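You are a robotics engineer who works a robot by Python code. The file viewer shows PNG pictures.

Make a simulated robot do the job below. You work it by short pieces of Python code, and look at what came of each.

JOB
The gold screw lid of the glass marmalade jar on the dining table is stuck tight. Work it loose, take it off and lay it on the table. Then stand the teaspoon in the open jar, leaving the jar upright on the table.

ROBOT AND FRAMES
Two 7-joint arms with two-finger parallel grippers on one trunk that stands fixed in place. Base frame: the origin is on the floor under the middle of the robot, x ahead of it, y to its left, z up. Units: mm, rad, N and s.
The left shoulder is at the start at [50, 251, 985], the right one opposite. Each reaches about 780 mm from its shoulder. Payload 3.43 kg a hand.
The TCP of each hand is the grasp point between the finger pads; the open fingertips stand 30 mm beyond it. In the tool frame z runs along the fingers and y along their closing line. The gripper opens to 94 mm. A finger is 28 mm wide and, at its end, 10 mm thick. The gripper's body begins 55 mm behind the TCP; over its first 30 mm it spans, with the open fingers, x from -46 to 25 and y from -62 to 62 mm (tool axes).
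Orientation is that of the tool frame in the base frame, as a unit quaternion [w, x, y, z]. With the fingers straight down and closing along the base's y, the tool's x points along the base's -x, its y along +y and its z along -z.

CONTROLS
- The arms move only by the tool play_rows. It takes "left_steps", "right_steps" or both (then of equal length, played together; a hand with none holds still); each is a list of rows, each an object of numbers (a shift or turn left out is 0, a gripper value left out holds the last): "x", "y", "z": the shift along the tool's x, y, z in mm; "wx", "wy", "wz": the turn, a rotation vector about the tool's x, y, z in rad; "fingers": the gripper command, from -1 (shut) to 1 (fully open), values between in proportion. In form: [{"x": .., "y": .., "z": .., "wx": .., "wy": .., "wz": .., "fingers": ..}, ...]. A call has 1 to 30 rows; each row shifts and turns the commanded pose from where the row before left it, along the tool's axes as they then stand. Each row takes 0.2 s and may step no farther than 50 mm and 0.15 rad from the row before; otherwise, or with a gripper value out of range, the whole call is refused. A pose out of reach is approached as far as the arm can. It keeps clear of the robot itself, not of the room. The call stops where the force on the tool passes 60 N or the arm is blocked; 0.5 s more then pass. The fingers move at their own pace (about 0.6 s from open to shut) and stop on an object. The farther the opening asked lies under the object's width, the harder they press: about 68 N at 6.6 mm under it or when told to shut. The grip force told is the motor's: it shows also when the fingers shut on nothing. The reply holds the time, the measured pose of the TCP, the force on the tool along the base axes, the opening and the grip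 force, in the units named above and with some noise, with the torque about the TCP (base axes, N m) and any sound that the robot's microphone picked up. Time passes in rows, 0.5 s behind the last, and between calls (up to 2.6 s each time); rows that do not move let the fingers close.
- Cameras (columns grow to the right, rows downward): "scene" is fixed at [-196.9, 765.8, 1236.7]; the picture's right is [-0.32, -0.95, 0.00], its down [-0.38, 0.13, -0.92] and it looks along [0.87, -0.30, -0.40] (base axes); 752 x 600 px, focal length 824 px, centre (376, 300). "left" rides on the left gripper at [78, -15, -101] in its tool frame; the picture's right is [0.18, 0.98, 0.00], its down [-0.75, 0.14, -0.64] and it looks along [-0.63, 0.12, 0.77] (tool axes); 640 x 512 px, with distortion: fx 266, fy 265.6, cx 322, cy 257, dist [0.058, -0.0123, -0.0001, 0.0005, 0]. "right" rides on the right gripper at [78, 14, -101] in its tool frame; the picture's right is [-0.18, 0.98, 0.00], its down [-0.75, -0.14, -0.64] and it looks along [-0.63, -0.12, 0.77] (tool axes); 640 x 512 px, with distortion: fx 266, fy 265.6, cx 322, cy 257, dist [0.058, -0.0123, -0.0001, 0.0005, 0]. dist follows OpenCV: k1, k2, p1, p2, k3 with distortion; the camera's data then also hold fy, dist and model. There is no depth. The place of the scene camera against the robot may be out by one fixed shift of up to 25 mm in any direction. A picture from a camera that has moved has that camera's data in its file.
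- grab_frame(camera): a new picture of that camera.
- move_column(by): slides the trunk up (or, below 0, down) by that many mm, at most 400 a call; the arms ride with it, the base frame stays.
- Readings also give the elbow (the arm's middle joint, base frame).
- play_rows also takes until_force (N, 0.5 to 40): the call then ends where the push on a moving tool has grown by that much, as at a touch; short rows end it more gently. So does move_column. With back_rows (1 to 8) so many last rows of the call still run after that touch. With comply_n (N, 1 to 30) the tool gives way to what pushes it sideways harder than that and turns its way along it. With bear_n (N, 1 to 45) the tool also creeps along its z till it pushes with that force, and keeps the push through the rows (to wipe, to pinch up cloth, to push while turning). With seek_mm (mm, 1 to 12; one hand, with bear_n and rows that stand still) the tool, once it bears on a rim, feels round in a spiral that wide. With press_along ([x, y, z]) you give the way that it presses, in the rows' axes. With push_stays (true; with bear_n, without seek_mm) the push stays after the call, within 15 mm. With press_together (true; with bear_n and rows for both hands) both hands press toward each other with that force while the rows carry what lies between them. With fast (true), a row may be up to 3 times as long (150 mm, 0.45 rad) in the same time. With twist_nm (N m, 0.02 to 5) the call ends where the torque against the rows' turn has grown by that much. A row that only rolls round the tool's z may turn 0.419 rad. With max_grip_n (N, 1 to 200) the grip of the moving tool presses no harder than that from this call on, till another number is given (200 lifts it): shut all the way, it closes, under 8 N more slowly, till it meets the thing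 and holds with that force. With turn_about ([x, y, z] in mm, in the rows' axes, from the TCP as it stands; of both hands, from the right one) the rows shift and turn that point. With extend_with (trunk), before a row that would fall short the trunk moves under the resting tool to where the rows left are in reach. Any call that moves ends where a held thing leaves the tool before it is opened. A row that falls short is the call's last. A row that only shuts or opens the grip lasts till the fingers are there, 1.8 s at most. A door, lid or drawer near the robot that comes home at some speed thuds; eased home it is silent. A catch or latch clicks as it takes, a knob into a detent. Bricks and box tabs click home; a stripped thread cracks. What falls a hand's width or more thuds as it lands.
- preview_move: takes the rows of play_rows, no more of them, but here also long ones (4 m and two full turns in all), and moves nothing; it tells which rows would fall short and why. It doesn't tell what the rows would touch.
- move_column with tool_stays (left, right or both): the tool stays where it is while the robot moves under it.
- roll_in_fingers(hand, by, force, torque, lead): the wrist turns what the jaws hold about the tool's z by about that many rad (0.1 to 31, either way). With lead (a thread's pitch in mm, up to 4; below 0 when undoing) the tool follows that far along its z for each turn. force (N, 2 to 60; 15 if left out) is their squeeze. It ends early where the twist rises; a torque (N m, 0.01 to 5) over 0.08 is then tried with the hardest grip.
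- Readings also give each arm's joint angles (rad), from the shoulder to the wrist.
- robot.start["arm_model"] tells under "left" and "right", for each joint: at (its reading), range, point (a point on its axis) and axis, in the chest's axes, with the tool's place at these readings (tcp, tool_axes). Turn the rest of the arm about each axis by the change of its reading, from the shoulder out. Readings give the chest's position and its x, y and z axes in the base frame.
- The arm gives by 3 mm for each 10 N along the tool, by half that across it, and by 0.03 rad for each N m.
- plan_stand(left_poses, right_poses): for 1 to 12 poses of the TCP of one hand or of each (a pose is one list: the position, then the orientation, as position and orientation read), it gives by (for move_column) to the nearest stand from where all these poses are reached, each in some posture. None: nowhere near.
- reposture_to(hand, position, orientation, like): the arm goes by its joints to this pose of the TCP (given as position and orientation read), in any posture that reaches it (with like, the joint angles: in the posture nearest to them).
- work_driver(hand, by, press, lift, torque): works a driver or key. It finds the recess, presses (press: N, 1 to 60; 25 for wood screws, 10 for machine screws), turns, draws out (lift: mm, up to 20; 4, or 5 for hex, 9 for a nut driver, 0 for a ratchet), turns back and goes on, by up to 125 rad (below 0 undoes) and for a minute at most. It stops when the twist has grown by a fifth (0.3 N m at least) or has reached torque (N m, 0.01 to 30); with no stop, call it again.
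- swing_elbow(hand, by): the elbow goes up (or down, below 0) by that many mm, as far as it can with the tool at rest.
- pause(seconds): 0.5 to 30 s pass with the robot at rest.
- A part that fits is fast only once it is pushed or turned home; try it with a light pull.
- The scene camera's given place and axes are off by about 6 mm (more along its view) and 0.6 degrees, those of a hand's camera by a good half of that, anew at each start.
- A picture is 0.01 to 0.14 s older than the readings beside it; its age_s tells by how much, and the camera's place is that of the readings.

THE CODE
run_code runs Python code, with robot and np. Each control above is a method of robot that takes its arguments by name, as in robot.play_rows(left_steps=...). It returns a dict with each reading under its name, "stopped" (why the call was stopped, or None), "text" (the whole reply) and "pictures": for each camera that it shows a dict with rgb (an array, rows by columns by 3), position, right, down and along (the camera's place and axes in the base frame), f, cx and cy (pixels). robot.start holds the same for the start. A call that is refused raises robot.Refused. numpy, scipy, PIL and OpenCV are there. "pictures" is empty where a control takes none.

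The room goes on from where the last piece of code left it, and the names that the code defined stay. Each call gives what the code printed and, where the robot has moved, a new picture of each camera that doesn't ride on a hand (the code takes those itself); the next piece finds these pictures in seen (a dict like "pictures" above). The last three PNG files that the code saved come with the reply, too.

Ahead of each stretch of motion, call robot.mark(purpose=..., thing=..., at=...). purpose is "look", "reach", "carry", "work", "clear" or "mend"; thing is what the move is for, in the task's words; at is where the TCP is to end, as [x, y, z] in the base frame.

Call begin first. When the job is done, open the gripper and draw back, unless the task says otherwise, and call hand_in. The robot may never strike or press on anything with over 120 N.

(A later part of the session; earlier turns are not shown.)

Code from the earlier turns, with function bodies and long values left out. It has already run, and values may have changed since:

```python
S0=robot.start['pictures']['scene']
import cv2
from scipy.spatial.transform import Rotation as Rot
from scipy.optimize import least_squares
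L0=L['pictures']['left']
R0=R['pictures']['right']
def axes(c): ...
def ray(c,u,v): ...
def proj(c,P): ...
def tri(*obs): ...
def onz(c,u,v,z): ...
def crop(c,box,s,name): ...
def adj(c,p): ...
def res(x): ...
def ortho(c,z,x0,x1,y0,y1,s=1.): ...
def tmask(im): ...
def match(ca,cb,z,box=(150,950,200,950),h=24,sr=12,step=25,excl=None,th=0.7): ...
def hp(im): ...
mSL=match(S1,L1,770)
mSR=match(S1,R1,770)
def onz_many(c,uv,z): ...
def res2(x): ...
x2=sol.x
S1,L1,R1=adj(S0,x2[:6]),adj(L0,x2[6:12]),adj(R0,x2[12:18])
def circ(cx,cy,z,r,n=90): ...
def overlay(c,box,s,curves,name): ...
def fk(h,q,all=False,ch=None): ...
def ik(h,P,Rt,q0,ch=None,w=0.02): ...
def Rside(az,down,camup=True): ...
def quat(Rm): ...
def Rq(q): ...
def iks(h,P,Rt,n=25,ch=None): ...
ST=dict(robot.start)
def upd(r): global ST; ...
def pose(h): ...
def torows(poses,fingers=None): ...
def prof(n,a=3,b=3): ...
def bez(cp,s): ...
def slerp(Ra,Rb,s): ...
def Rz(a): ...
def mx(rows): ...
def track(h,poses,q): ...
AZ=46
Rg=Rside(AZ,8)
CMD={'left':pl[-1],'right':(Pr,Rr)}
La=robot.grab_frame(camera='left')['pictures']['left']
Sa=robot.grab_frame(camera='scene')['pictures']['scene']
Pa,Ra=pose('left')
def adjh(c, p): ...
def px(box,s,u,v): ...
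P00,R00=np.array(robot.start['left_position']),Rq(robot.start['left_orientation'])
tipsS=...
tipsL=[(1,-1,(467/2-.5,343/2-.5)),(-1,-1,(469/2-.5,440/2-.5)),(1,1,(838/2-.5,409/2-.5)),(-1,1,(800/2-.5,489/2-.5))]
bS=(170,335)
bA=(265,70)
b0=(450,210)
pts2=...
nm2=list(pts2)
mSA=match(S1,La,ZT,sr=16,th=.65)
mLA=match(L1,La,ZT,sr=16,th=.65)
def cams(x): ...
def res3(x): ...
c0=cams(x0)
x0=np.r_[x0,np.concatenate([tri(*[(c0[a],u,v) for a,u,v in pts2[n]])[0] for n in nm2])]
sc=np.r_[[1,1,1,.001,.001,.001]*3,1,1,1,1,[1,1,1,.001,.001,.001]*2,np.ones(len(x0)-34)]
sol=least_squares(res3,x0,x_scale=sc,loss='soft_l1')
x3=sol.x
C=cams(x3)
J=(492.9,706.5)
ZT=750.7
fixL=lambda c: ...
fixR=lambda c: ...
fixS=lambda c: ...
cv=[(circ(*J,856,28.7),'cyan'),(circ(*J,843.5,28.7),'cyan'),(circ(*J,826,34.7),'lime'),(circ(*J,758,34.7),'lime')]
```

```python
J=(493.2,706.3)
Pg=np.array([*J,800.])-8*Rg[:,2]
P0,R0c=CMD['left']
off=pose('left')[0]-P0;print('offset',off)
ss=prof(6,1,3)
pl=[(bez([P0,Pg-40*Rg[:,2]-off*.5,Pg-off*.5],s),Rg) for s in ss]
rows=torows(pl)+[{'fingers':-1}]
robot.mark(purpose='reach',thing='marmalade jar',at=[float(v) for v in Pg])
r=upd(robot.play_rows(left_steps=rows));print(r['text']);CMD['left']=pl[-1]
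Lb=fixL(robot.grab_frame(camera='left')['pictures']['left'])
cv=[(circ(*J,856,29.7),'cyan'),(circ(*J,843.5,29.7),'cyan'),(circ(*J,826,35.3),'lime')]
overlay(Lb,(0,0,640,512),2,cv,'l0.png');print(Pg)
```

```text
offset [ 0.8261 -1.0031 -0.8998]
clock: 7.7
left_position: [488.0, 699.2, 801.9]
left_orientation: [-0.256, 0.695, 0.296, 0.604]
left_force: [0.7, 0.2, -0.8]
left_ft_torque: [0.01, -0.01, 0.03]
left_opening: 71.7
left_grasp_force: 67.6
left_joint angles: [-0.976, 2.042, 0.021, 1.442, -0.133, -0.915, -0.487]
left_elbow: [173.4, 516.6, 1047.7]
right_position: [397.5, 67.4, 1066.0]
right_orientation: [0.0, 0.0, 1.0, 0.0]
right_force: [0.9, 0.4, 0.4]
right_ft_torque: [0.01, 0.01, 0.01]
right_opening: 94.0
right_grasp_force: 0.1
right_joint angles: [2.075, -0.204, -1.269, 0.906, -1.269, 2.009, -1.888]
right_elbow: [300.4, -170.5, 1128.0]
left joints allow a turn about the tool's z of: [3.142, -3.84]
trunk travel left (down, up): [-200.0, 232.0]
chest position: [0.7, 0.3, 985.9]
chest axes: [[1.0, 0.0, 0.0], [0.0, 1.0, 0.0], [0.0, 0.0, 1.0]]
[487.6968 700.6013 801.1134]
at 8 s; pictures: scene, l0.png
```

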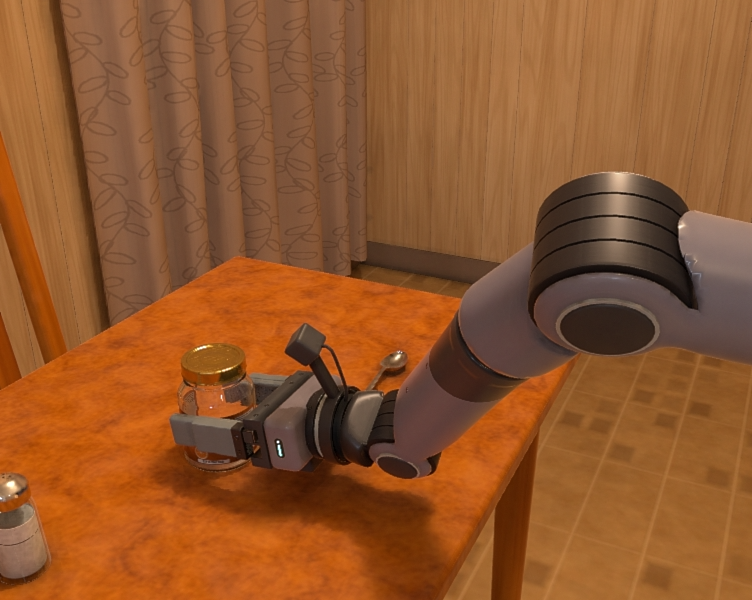

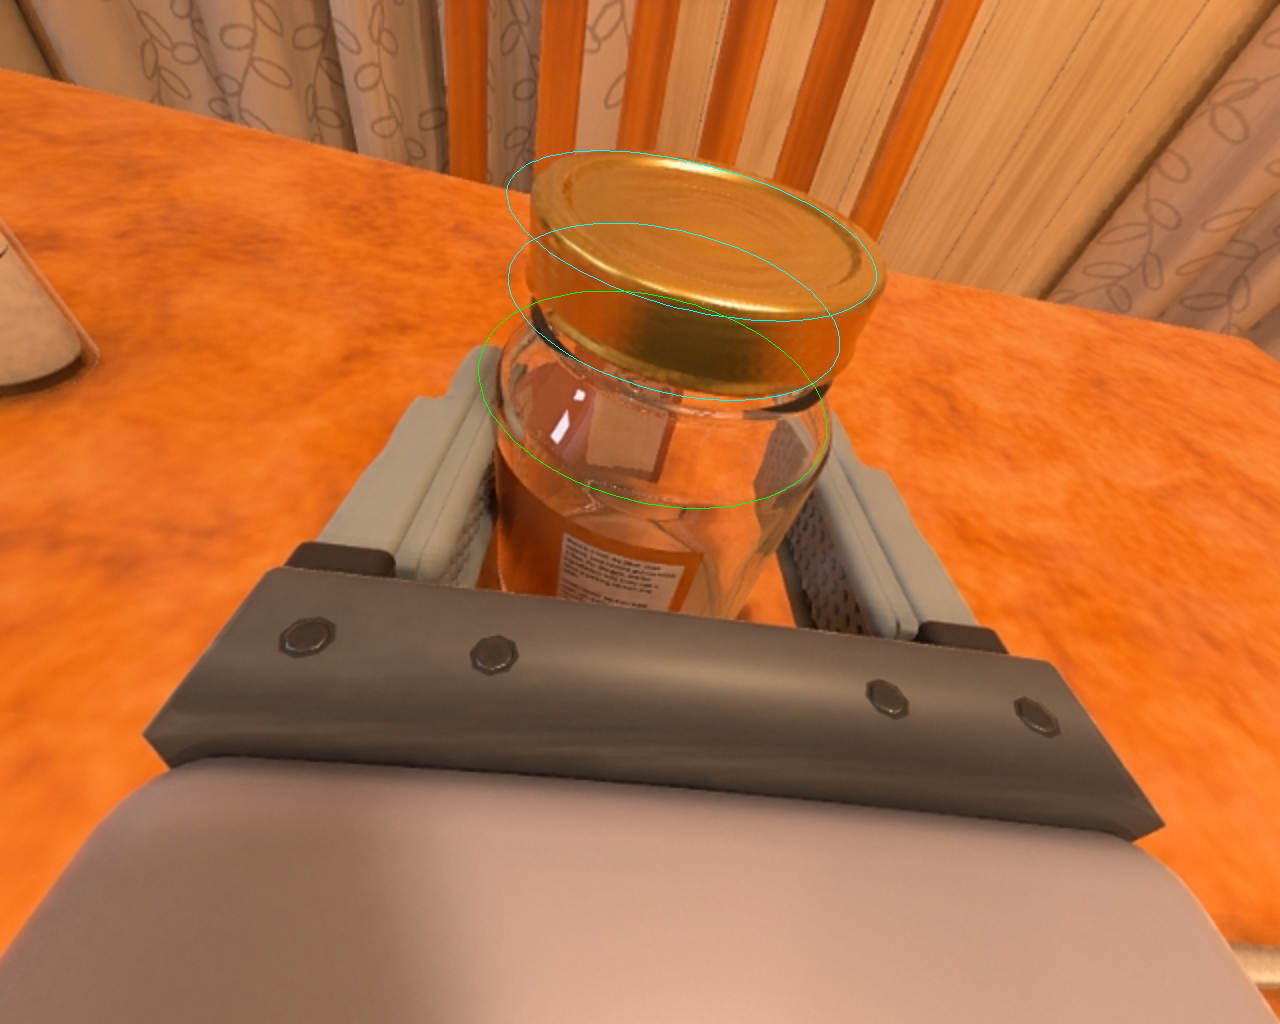

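```python
Pgrip,Rgrip=pose('left');CMDgrip=CMD['left']
sil=[(531,195),(545,172),(575,157),(620,152),(680,158),(740,170),(800,193),(850,222),(878,250),(887,277)]
sil=[(u/2-.5,v/2-.5) for u,v in sil]
bot=[(545,325),(580,350),(640,378),(700,393),(760,398),(810,391),(840,377)];bot=[(u/2-.5,v/2-.5) for u,v in bot]
def rf(p):
    a=np.linalg.norm(onz_many(Lb,sil,856.)[:,:2]-p[:2],axis=1)-p[2]
    b=np.linalg.norm(onz_many(Lb,bot,p[3])[:,:2]-p[:2],axis=1)-p[2]-.3
    return np.r_[a,b]
s=least_squares(rf,[*J,29.7,843.5]);print(s.x,s.fun.round(1))
lid_t=Rgrip.T@(np.array([*s.x[:2],857.])-Pgrip);print('lid top in tool',lid_t)
Sb=seen['scene']
a=S0['rgb'][340:385,175:255].mean(2).astype(np.float32);b=Sb['rgb'][340:385,175:255].mean(2).astype(np.float32)
print('scene shift of lid px',cv2.phaseCorrelate(a,b))
MEET=np.array([420,112,905.]);AZ2=-52
Rm=Rside(AZ2,8);Pm=MEET-Rm@lid_t
P0,R0c=CMD['left'];n=24;ss=prof(n,3,4)
def carry(P0,Pm,s,az0,az1):
    P=bez([P0,P0+[0,0,75],P0+[0,-20,75],np.array([490,380,Pm[2]+10]),Pm],s)
    t=np.clip((P0[1]-P[1])/(P0[1]-Pm[1]),0,1)
    return P,Rside(az0+(az1-az0)*t,8)
# resample so rows are even
sd=np.linspace(0,1,400);pp=np.array([carry(P0,Pm,s,AZ,AZ2)[0] for s in sd]);al=np.r_[0,np.cumsum(np.linalg.norm(np.diff(pp,axis=0),axis=1))]
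pl=[carry(P0,Pm,np.interp(s*al[-1],al,sd),AZ,AZ2) for s in ss]
rowsL=torows(pl);print(mx(rowsL));print(np.array([p for p,_ in pl[:7]]).round(0))
track('left',pl,np.array(ST['left_joint angles']))
Pr,Rr=CMD['right'];Ph=MEET+[0,0,75]
w=np.r_[.07,.12,np.full(8,.149),.2,np.full(11,.27),.18,.09];w[10:]*=(4.68-w[:10].sum())/w[10:].sum()
ang=np.r_[0,np.cumsum(w)];st=np.r_[prof(10,2,3),np.ones(n-10)]
Rdown=np.array([[-1.,0,0],[0,1,0],[0,0,-1]])
pr=[(Pr+(Ph-Pr)*s,Rdown@Rz(a)) for s,a in zip(st,ang)]
rowsR=torows(pr);print(mx(rowsR));track('right',pr,np.array(ST['right_joint angles']))
print(robot.preview_move(left_steps=rowsL,right_steps=rowsR)['text'])
```

```text
[496.7729 705.7255  29.3478 842.6899] [ 0.2 -0.6 -0.3 -0.1 -0.4  0.8  0.2 -0.1 -0.4 -0.3  1.   0.2 -0.2 -0.5 -0.3  0.1  0.6]
lid top in tool [56.0648  1.8827  2.9583]
scene shift of lid px ((0.15015166098224597, 0.5669806463911549), 0.8154391328493754)
(np.float64(30.45996278716703), np.float64(0.08975329798954465))
[[487. 701. 802.]
 [487. 701. 809.]
 [487. 700. 824.]
 [487. 690. 845.]
 [487. 663. 858.]
 [486. 633. 863.]
 [485. 603. 865.]]
0 [-0.97  2.04  0.02  1.44 -0.14 -0.91 -0.49] 0.0 [ 172.  517. 1045.] [357. 566. 828.]
3 [-0.7   2.05 -0.15  1.55 -0.12 -0.87 -0.56] 0.0 [ 152.  517. 1074.] [352. 559. 871.]
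6 [-0.43  2.08 -0.34  1.84 -0.33 -0.89 -0.52] 0.0 [ 124.  514. 1104.] [321. 510. 892.]
9 [-0.34  2.08 -0.4   2.04 -0.56 -0.89 -0.49] 0.0 [ 114.  514. 1110.] [296. 466. 892.]
12 [-0.35  2.06 -0.35  2.18 -0.75 -0.86 -0.49] 0.0 [ 114.  516. 1105.] [282. 425. 889.]
15 [-0.49  2.05 -0.18  2.27 -0.91 -0.81 -0.51] 0.0 [ 130.  517. 1094.] [279. 384. 885.]
18 [-0.72  2.13  0.08  2.32 -1.02 -0.79 -0.49] 0.0 [ 171.  502. 1091.] [284. 340. 881.]
21 [-0.91  2.3   0.28  2.32 -1.08 -0.81 -0.45] 0.0 [ 222.  469. 1094.] [294. 292. 878.]
24 [-0.97  2.38  0.36  2.31 -1.1  -0.81 -0.43] 0.0 [ 243.  451. 1094.] [299. 270. 876.]
(np.float64(13.257737479785154), np.float64(0.25885))
0 [ 2.07 -0.2  -1.27  0.91 -1.27  2.01 -1.89] 0.0 [ 299. -172. 1129.] [ 398.   67. 1256.]
3 [ 2.05 -0.22 -1.32  0.91 -1.27  1.95 -1.55] 0.0 [ 302. -166. 1120.] [ 404.   79. 1233.]
6 [ 2.   -0.26 -1.39  0.89 -1.28  1.88 -1.12] 0.0 [ 305. -154. 1107.] [ 413.   97. 1199.]
9 [ 1.97 -0.3  -1.45  0.85 -1.28  1.82 -0.69] 0.0 [ 305. -143. 1096.] [ 419.  110. 1173.]
12 [ 1.99 -0.31 -1.49  0.85 -1.24  1.8  -0.1 ] 0.0 [ 303. -142. 1099.] [ 420.  112. 1170.]
15 [ 2.02 -0.3  -1.54  0.85 -1.18  1.77  0.67] 0.0 [ 300. -143. 1106.] [ 420.  112. 1170.]
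18 [ 2.05 -0.3  -1.6   0.85 -1.11  1.74  1.43] 0.0 [ 297. -143. 1113.] [ 420.  112. 1170.]
21 [ 2.09 -0.31 -1.68  0.85 -1.03  1.7   2.19] 0.0 [ 292. -142. 1121.] [ 420.  112. 1170.]
24 [ 2.12 -0.31 -1.73  0.85 -0.96  1.68  2.69] 0.0 [ 288. -141. 1127.] [ 420.  112. 1170.]
right hand would fall short: row 8, 9, 10, 11, 12, 13, 14, 15, 16, 17, 18, 19, 20, 21, 22, 23, 24 (row 8: the arm would meet the robot's body; short by 6.0 mm and 0.087 rad; the last pose is in reach with the trunk moved by 50.0 mm; with extend_with the robot looks for a place from which the rows are in reach)
at 8 s; pictures: scene
```

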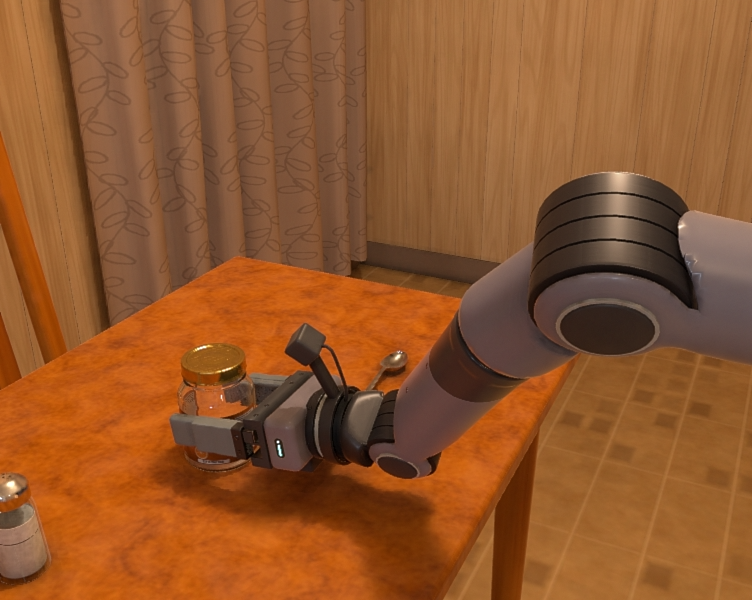

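```python
def rpath(MEET,tot=4.68,hover=75):
    Ph=np.array(MEET)+[0,0,hover]
    w=np.r_[.07,.12,np.full(8,.149),.2,np.full(11,.27),.18,.09];w[10:]*=(tot-w[:10].sum())/w[10:].sum()
    ang=np.r_[0,np.cumsum(w)];st=np.r_[prof(10,2,3),np.ones(14)]
    return [(Pr+(Ph-Pr)*s,Rdown@Rz(a)) for s,a in zip(st,ang)]
for M in ([420,70,905],[400,70,905],[400,90,905],[400,70,875],[410,40,890],[380,80,890]):
    pr=rpath(M);rr=torows(pr)+[{'z':57}]+[{'wz':-1.4}]*4+[{'z':-50}]
    print(M,robot.preview_move(right_steps=rr)['text'])
```

```text
[420, 70, 905] every row is in reach
[400, 70, 905] every row is in reach
[400, 90, 905] every row is in reach
[400, 70, 875] every row is in reach
[410, 40, 890] every row is in reach
[380, 80, 890] every row is in reach
at 8 s; pictures: scene
```

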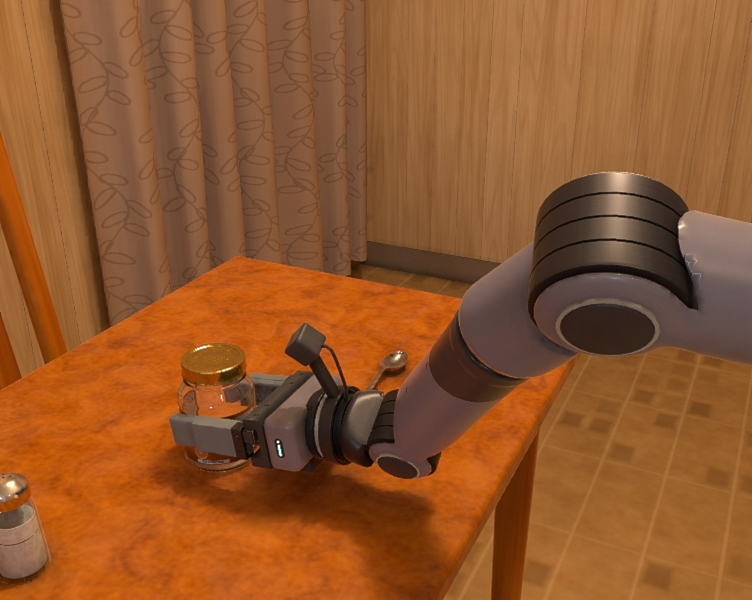

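```python
lid_t=np.array([56.0,0.0,2.3])
MEET=np.array([405,70,890.]);AZ2=-60
Rm=Rside(AZ2,8);Pm=MEET-Rm@lid_t
P0,R0c=CMD['left'];n=24;ss=prof(n,3,4)
def carry(P0,Pm,s,az0,az1):
    P=bez([P0,P0+[0,0,75],P0+[0,-20,70],np.array([510,360,Pm[2]+10]),Pm],s)
    t=np.clip((P0[1]-P[1])/(P0[1]-Pm[1]),0,1)
    return P,Rside(az0+(az1-az0)*t,8)
sd=np.linspace(0,1,400);pp=np.array([carry(P0,Pm,s,AZ,AZ2)[0] for s in sd]);al=np.r_[0,np.cumsum(np.linalg.norm(np.diff(pp,axis=0),axis=1))]
pl=[carry(P0,Pm,np.interp(s*al[-1],al,sd),AZ,AZ2) for s in ss]
rowsL=torows(pl);print(mx(rowsL));print(np.array([p for p,_ in pl[::2]]).round(0))
track('left',pl,np.array(ST['left_joint angles']))
pr=rpath(MEET,tot=4.6);rowsR=torows(pr);track('right',pr,np.array(ST['right_joint angles']))
print(robot.preview_move(left_steps=rowsL+[{'x':0}]*6,right_steps=rowsR+[{'z':57}]+[{'wz':-1.4}]*4+[{'z':-50}])['text'])
```

```text
(np.float64(32.640408645850314), np.float64(0.09699408487119202))
[[487. 701. 802.]
 [487. 699. 826.]
 [488. 655. 856.]
 [488. 590. 860.]
 [486. 525. 858.]
 [481. 460. 855.]
 [474. 395. 851.]
 [465. 331. 847.]
 [454. 267. 844.]
 [439. 203. 840.]
 [422. 140. 837.]
 [407.  97. 836.]
 [400.  79. 835.]]
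0 [-0.97  2.04  0.02  1.44 -0.14 -0.91 -0.49] 0.0 [ 172.  517. 1045.] [357. 566. 828.]
3 [-0.69  2.05 -0.16  1.57 -0.13 -0.87 -0.56] 0.0 [ 150.  517. 1076.] [351. 557. 872.]
6 [-0.45  2.07 -0.32  1.85 -0.37 -0.89 -0.52] 0.0 [ 126.  516. 1099.] [321. 505. 886.]
9 [-0.39  2.06 -0.34  2.05 -0.61 -0.88 -0.5 ] 0.0 [ 118.  517. 1100.] [299. 458. 883.]
12 [-0.46  2.03 -0.25  2.17 -0.82 -0.84 -0.5 ] 0.0 [ 124.  520. 1091.] [287. 415. 877.]
15 [-0.66  2.06 -0.03  2.25 -0.98 -0.81 -0.49] 0.0 [ 152.  514. 1083.] [286. 371. 872.]
18 [-0.88  2.21  0.19  2.29 -1.09 -0.82 -0.45] 0.0 [ 203.  487. 1085.] [293. 321. 867.]
21 [-1.03  2.41  0.37  2.28 -1.15 -0.82 -0.41] 0.0 [ 253.  445. 1085.] [302. 267. 863.]
24 [-1.08  2.5   0.44  2.27 -1.17 -0.82 -0.4 ] 0.0 [ 273.  423. 1084.] [306. 242. 861.]
0 [ 2.07 -0.2  -1.27  0.91 -1.27  2.01 -1.89] 0.0 [ 299. -172. 1129.] [ 398.   67. 1256.]
3 [ 2.03 -0.17 -1.32  1.   -1.26  1.94 -1.51] 0.0 [ 308. -182. 1118.] [ 400.   68. 1229.]
6 [ 1.97 -0.13 -1.39  1.12 -1.26  1.85 -1.03] 0.0 [ 318. -193. 1103.] [ 403.   69. 1189.]
9 [ 1.94 -0.11 -1.46  1.18 -1.25  1.77 -0.57] 0.0 [ 323. -199. 1094.] [ 405.   70. 1158.]
12 [ 1.97 -0.1  -1.51  1.19 -1.2   1.73  0.01] 0.0 [ 320. -201. 1101.] [ 405.   70. 1155.]
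15 [ 2.02 -0.1  -1.58  1.19 -1.13  1.68  0.75] 0.0 [ 314. -201. 1114.] [ 405.   70. 1155.]
18 [ 2.09 -0.1  -1.67  1.19 -1.04  1.63  1.48] 0.0 [ 307. -200. 1128.] [ 405.   70. 1155.]
21 [ 2.16 -0.12 -1.77  1.19 -0.94  1.57  2.2 ] 0.0 [ 297. -198. 1144.] [ 405.   70. 1155.]
24 [ 2.21 -0.13 -1.84  1.19 -0.86  1.53  2.67] 0.0 [ 289. -194. 1155.] [ 405.   70. 1155.]
every row is in reach
at 8 s; pictures: scene
```

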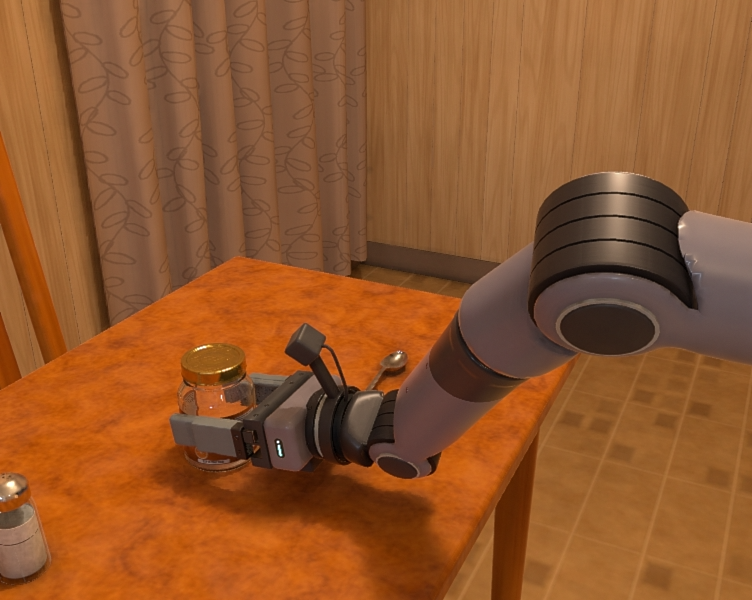

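```python
robot.mark(purpose='carry',thing='marmalade jar',at=[float(v) for v in Pm])
r=upd(robot.play_rows(left_steps=rowsL,right_steps=rowsR));print(r['text'],r['stopped'])
CMD['left']=pl[-1];CMD['right']=pr[-1]
Lc=fixL(robot.grab_frame(camera='left')['pictures']['left']);Rc_raw=robot.grab_frame(camera='right')['pictures']['right'];Rc=fixR(Rc_raw)
Pl,Rl=pose('left');top=Pl+Rl@lid_t;print(top,Rl@Rgrip.T@[0,0,1],CMD['left'][0],CMD['right'][0])
cv=[(circ(*top[:2],top[2]-1,29.5),'cyan'),(circ(*top[:2],top[2]-14,29.5),'cyan')]
overlay(Lc,(0,0,640,512),2,cv,'l0.png');overlay(Rc,(0,0,640,512),2,cv,'r0.png')
```

```text
clock: 12.9
left_position: [400.5, 78.5, 832.8]
left_orientation: [0.328, 0.654, -0.379, 0.566]
left_force: [0.3, -0.5, -2.3]
left_ft_torque: [0.02, 0.01, 0.0]
left_opening: 71.7
left_grasp_force: 68.2
left_joint angles: [-1.105, 2.466, 0.476, 2.264, -1.166, -0.777, -0.419]
left_elbow: [269.9, 430.7, 1077.4]
right_position: [404.6, 69.9, 965.1]
right_orientation: [0.0, 0.745, -0.667, 0.0]
right_force: [0.0, 0.2, 0.3]
right_ft_torque: [0.02, 0.03, 0.01]
right_opening: 94.0
right_grasp_force: 0.2
right_joint angles: [2.403, -0.211, -2.129, 1.185, -0.52, 1.389, 2.499]
right_elbow: [249.4, -170.6, 1190.4]
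left joints allow a turn about the tool's z of: [2.618, -3.491]
right joints allow a turn about the tool's z of: [0.524, -5.76]
trunk travel left (down, up): [-200.0, 232.0]
chest position: [0.6, 0.7, 984.5]
chest axes: [[1.0, 0.0, -0.0001], [0.0, 1.0, 0.0], [0.0001, 0.0, 1.0]] None
[405.6275  69.5518 887.8902] [ 0.0002 -0.0038  1.    ] [399.9643  78.722  834.8651] [405.  70. 965.]
at 13 s; pictures: scene, l0.png, r0.png
```

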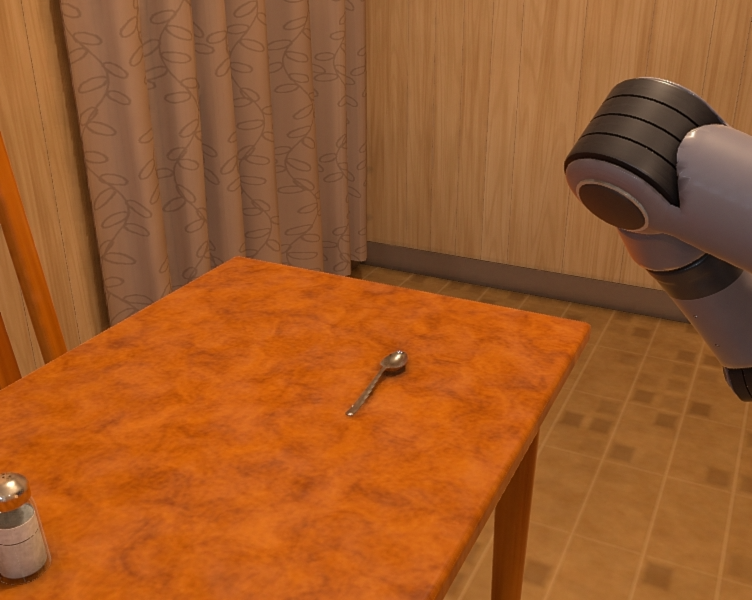

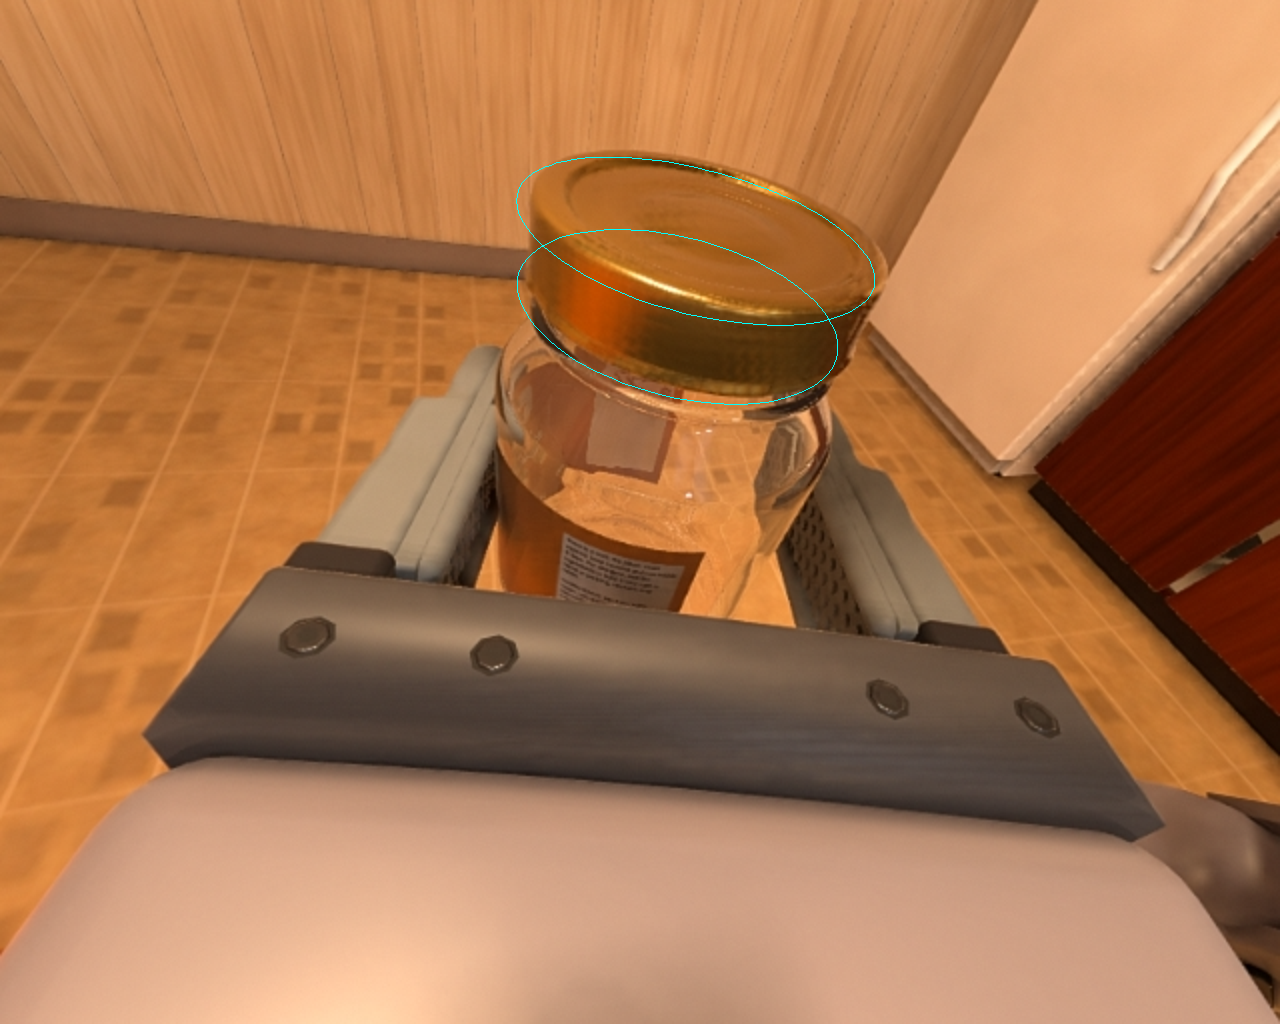

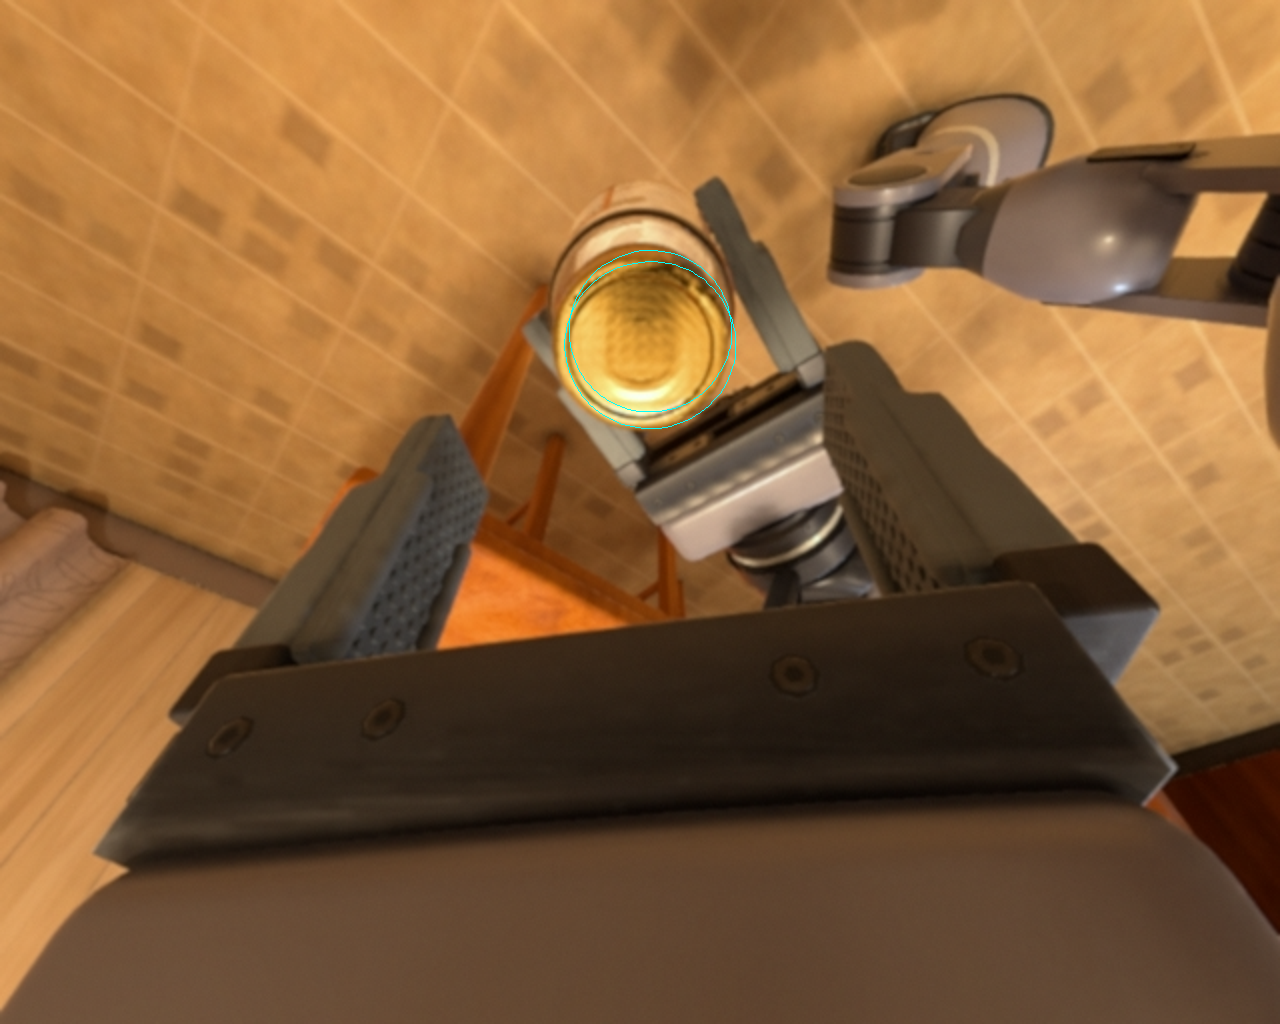

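```python
Pr2,Rr2=pose('right')
tipsR=[(1,-1,(447,417)),(-1,-1,(488,494)),(1,1,(826,349)),(-1,1,(823,444))]
for nm,c in (('raw',Rc_raw),('fix',Rc)):
    print(nm,[((proj(c,Pr2+Rr2@[sx*13.8,sy*48.2,29.6])[0]+.5)*2-uv).round(1) for sx,sy,uv in tipsR])
def fing(P,Rm,half):
    out=[]
    for sy in(1,-1):
        out.append((np.array([P+Rm@[14,sy*a,b] for a,b in((half,-45),(half,30),(half+10,30),(half+10,10))]),'lime'))
    return out
cv=[(circ(*top[:2],top[2]-1,29.5),'cyan')]+fing(Pl,Rl,36.5)
overlay(Rc_raw,(240,70,440,270),5,cv,'r0.png');overlay(Rc,(240,70,440,270),5,cv,'r1.png')
```

```text
raw [array([22. , -1.5]), array([16.8, -0.2]), array([3.9, 3.5]), array([3. , 0.3])]
fix [array([23.2, -6.1]), array([18.4, -3.5]), array([ 8.7, -2.4]), array([ 7.8, -3.3])]
at 13 s; pictures: r0.png, r1.png
```

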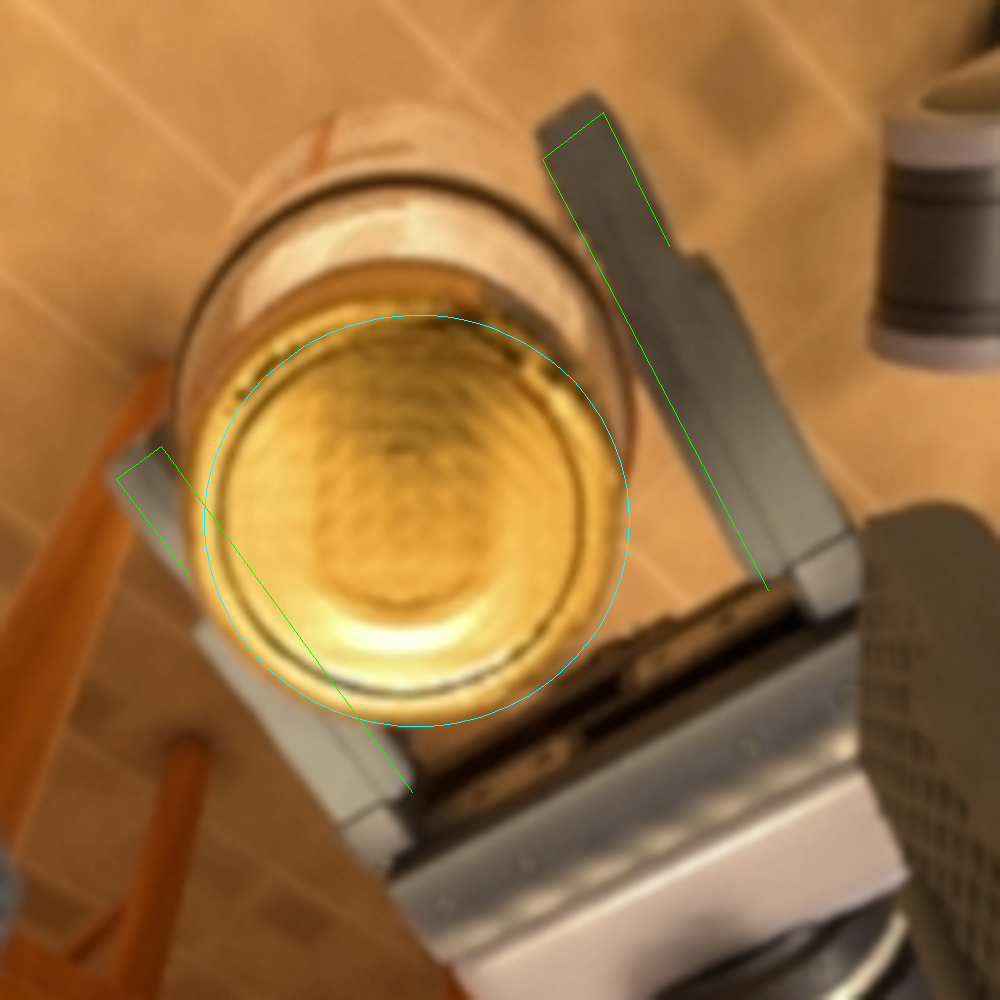

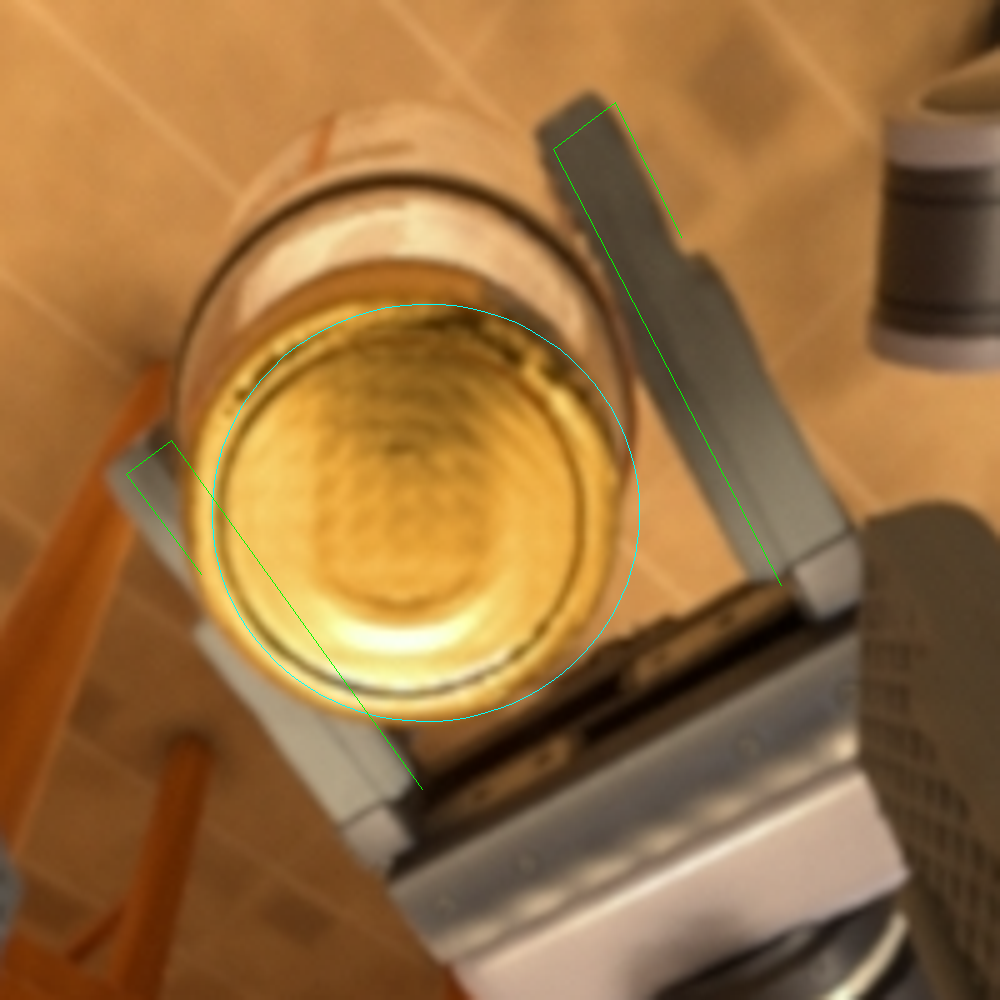

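```python
P0,R0c=CMD['right'];offR=Pr2-P0
Pt=np.array([405.9,69.2,905.0])-offR
ss=prof(5,1,2);pr=[(P0+(Pt-P0)*s,R0c) for s in ss]
rows=torows(pr,fingers=[.9,.8,.7,.6,.6])+[{'fingers':-1},{'x':0},{'x':0}]
robot.mark(purpose='reach',thing='gold screw lid',at=[float(v) for v in Pt])
r=upd(robot.play_rows(right_steps=rows));print(r['text'],r['stopped']);CMD['right']=pr[-1]
def both(tag=''):
    l=fixL(robot.grab_frame(camera='left')['pictures']['left']);rr=robot.grab_frame(camera='right')['pictures']['right']
    crop(l,(160,0,540,320),3,'l0.png');crop(rr,(140,60,500,340),3,'r0.png');return l,rr
Ld,Rd=both()
```

```text
clock: 15.6
left_position: [400.8, 78.9, 832.8]
left_orientation: [0.328, 0.655, -0.377, 0.567]
left_force: [1.1, 0.4, -2.4]
left_mean force: [0.9, 0.7, -2.18]
left_ft_torque: [-0.03, 0.03, 0.03]
left_opening: 71.7
left_grasp_force: 68.6
left_joint angles: [-1.105, 2.464, 0.476, 2.264, -1.164, -0.777, -0.419]
left_elbow: [269.8, 429.5, 1079.9]
right_position: [406.1, 71.1, 904.8]
right_orientation: [0.0, 0.745, -0.667, -0.001]
right_force: [-1.7, -0.8, 0.0]
right_mean force: [-1.27, -0.74, 0.19]
right_ft_torque: [-0.02, 0.04, -0.04]
right_opening: 59.1
right_grasp_force: 67.7
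right_joint angles: [2.334, -0.223, -2.18, 1.292, -0.565, 1.234, 2.538]
right_elbow: [266.1, -168.8, 1175.3]
right joints allow a turn about the tool's z of: [0.175, -5.76]
trunk travel left (down, up): [-200.0, 232.0]
chest position: [0.6, 0.7, 984.5]
chest axes: [[1.0, 0.0, -0.0001], [0.0, 1.0, 0.0], [0.0001, 0.0, 1.0]] None
at 16 s; pictures: scene, l0.png, r0.png
```

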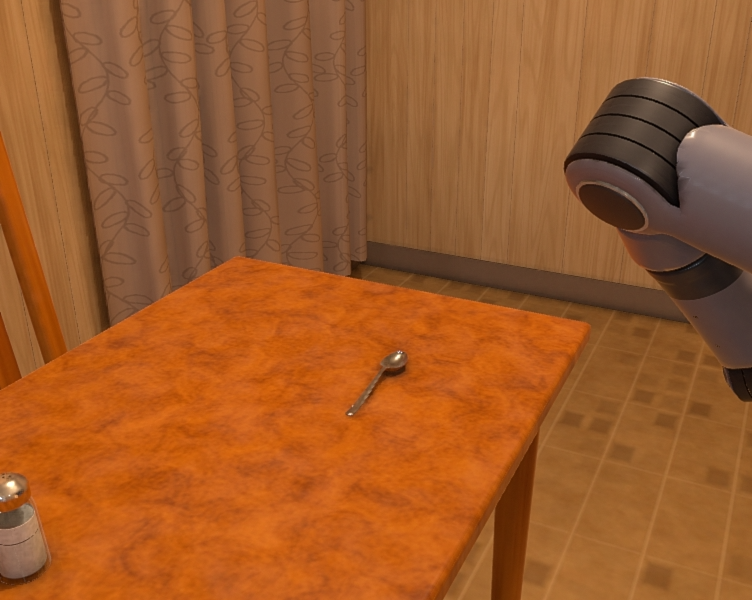

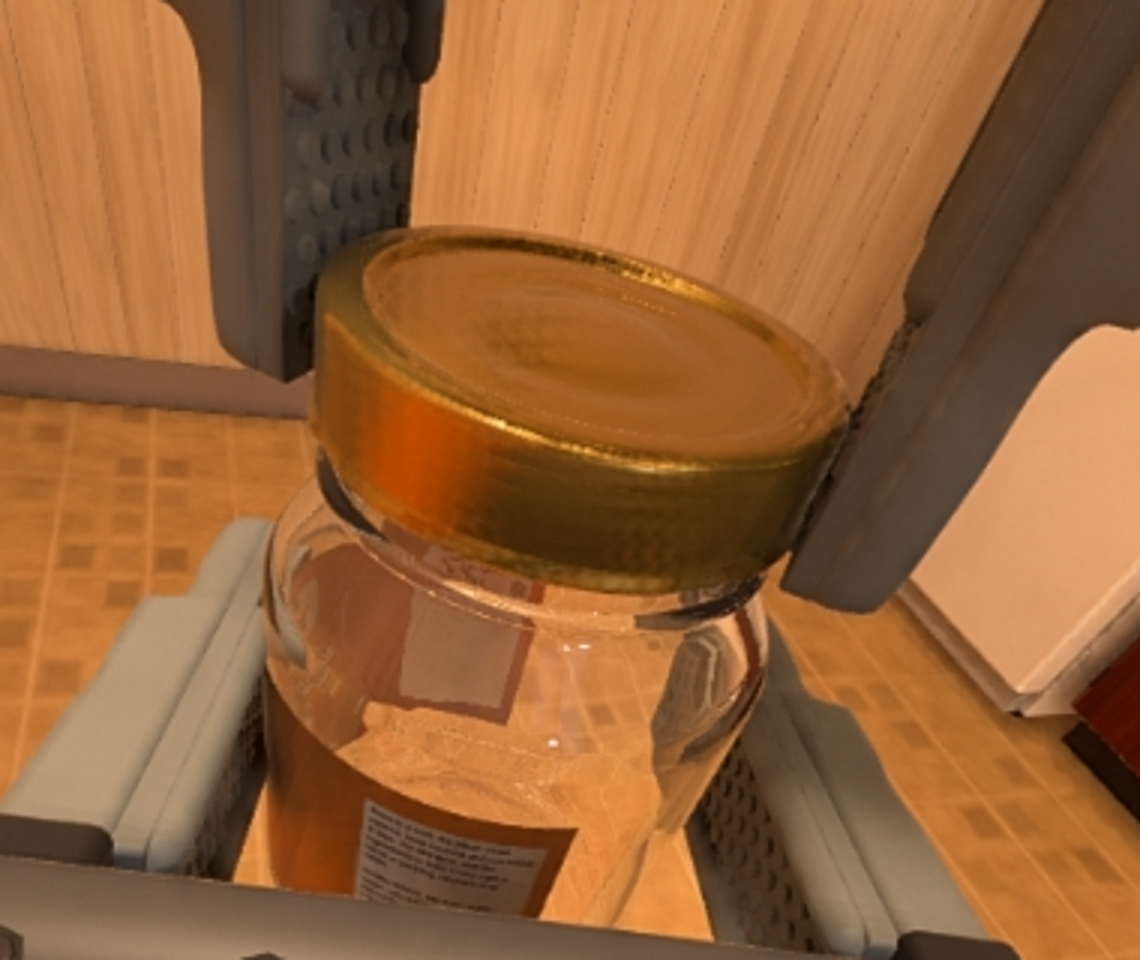

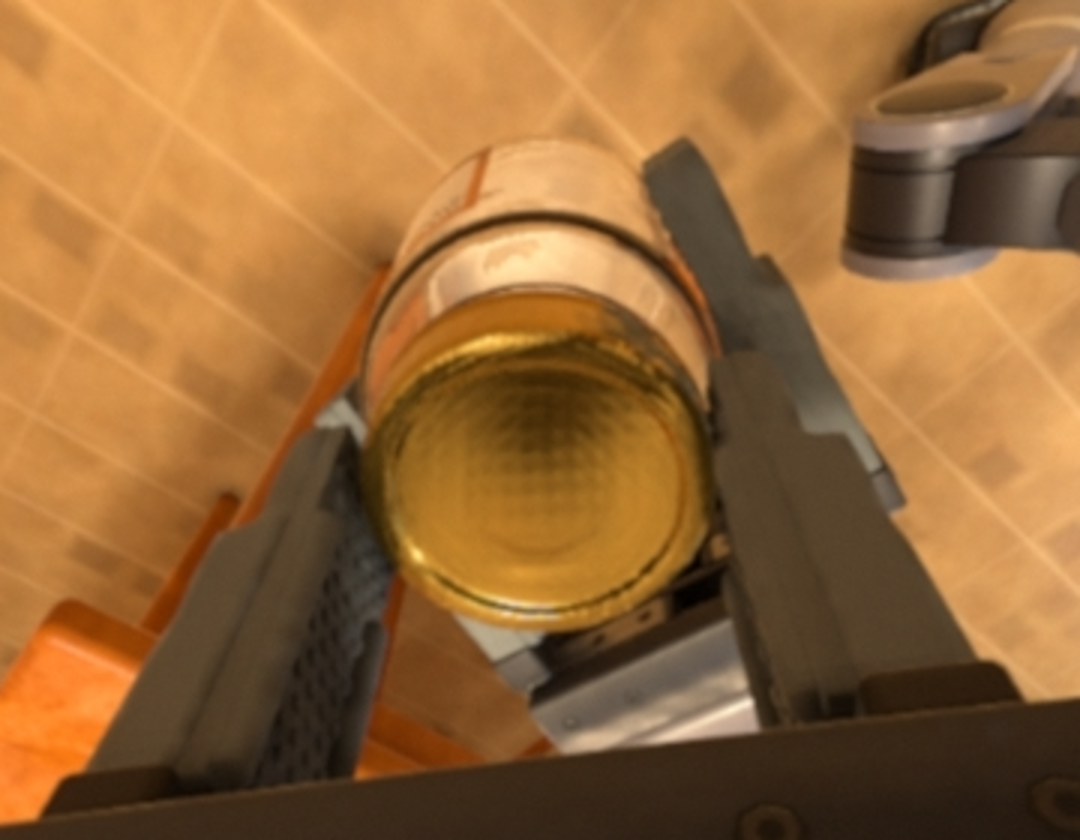

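```python
robot.mark(purpose='work',thing='gold screw lid',at=[406.,70.,905.])
Rr_start=pose('right')[1]
r=upd(robot.play_rows(right_steps=[{'wz':-0.04}]+[{'wz':-0.06}]*8,twist_nm=4.0));print(r['text'],r['stopped'])
print('turned',Rot.from_matrix(Rr_start.T@pose('right')[1]).as_rotvec())
Le,Re=both()
```

```text
clock: 17.8
left_position: [400.3, 78.4, 833.2]
left_orientation: [0.328, 0.656, -0.376, 0.566]
left_force: [1.7, -0.1, 0.0]
left_ft_torque: [-0.02, 0.16, 0.06]
left_opening: 71.7
left_grasp_force: 67.5
left_joint angles: [-1.105, 2.464, 0.476, 2.265, -1.161, -0.777, -0.419]
left_elbow: [269.8, 429.5, 1079.9]
right_position: [406.3, 68.6, 905.4]
right_orientation: [0.001, 0.892, -0.451, -0.001]
right_force: [-1.8, -0.9, 0.0]
right_ft_torque: [-0.01, -0.03, -0.05]
right_opening: 59.1
right_grasp_force: 68.1
right_joint angles: [2.267, -0.18, -2.086, 1.293, -0.689, 1.281, 2.079]
right_elbow: [276.9, -180.9, 1165.8]
right joints allow a turn about the tool's z of: [0.698, -5.236]
trunk travel left (down, up): [-200.0, 232.0]
chest position: [0.6, 0.6, 984.5]
chest axes: [[1.0, 0.0, -0.0002], [0.0, 1.0, 0.0001], [0.0002, -0.0001, 1.0]] None
turned [-0.0019  0.0016 -0.5242]
at 18 s; pictures: scene, l0.png, r0.png
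```

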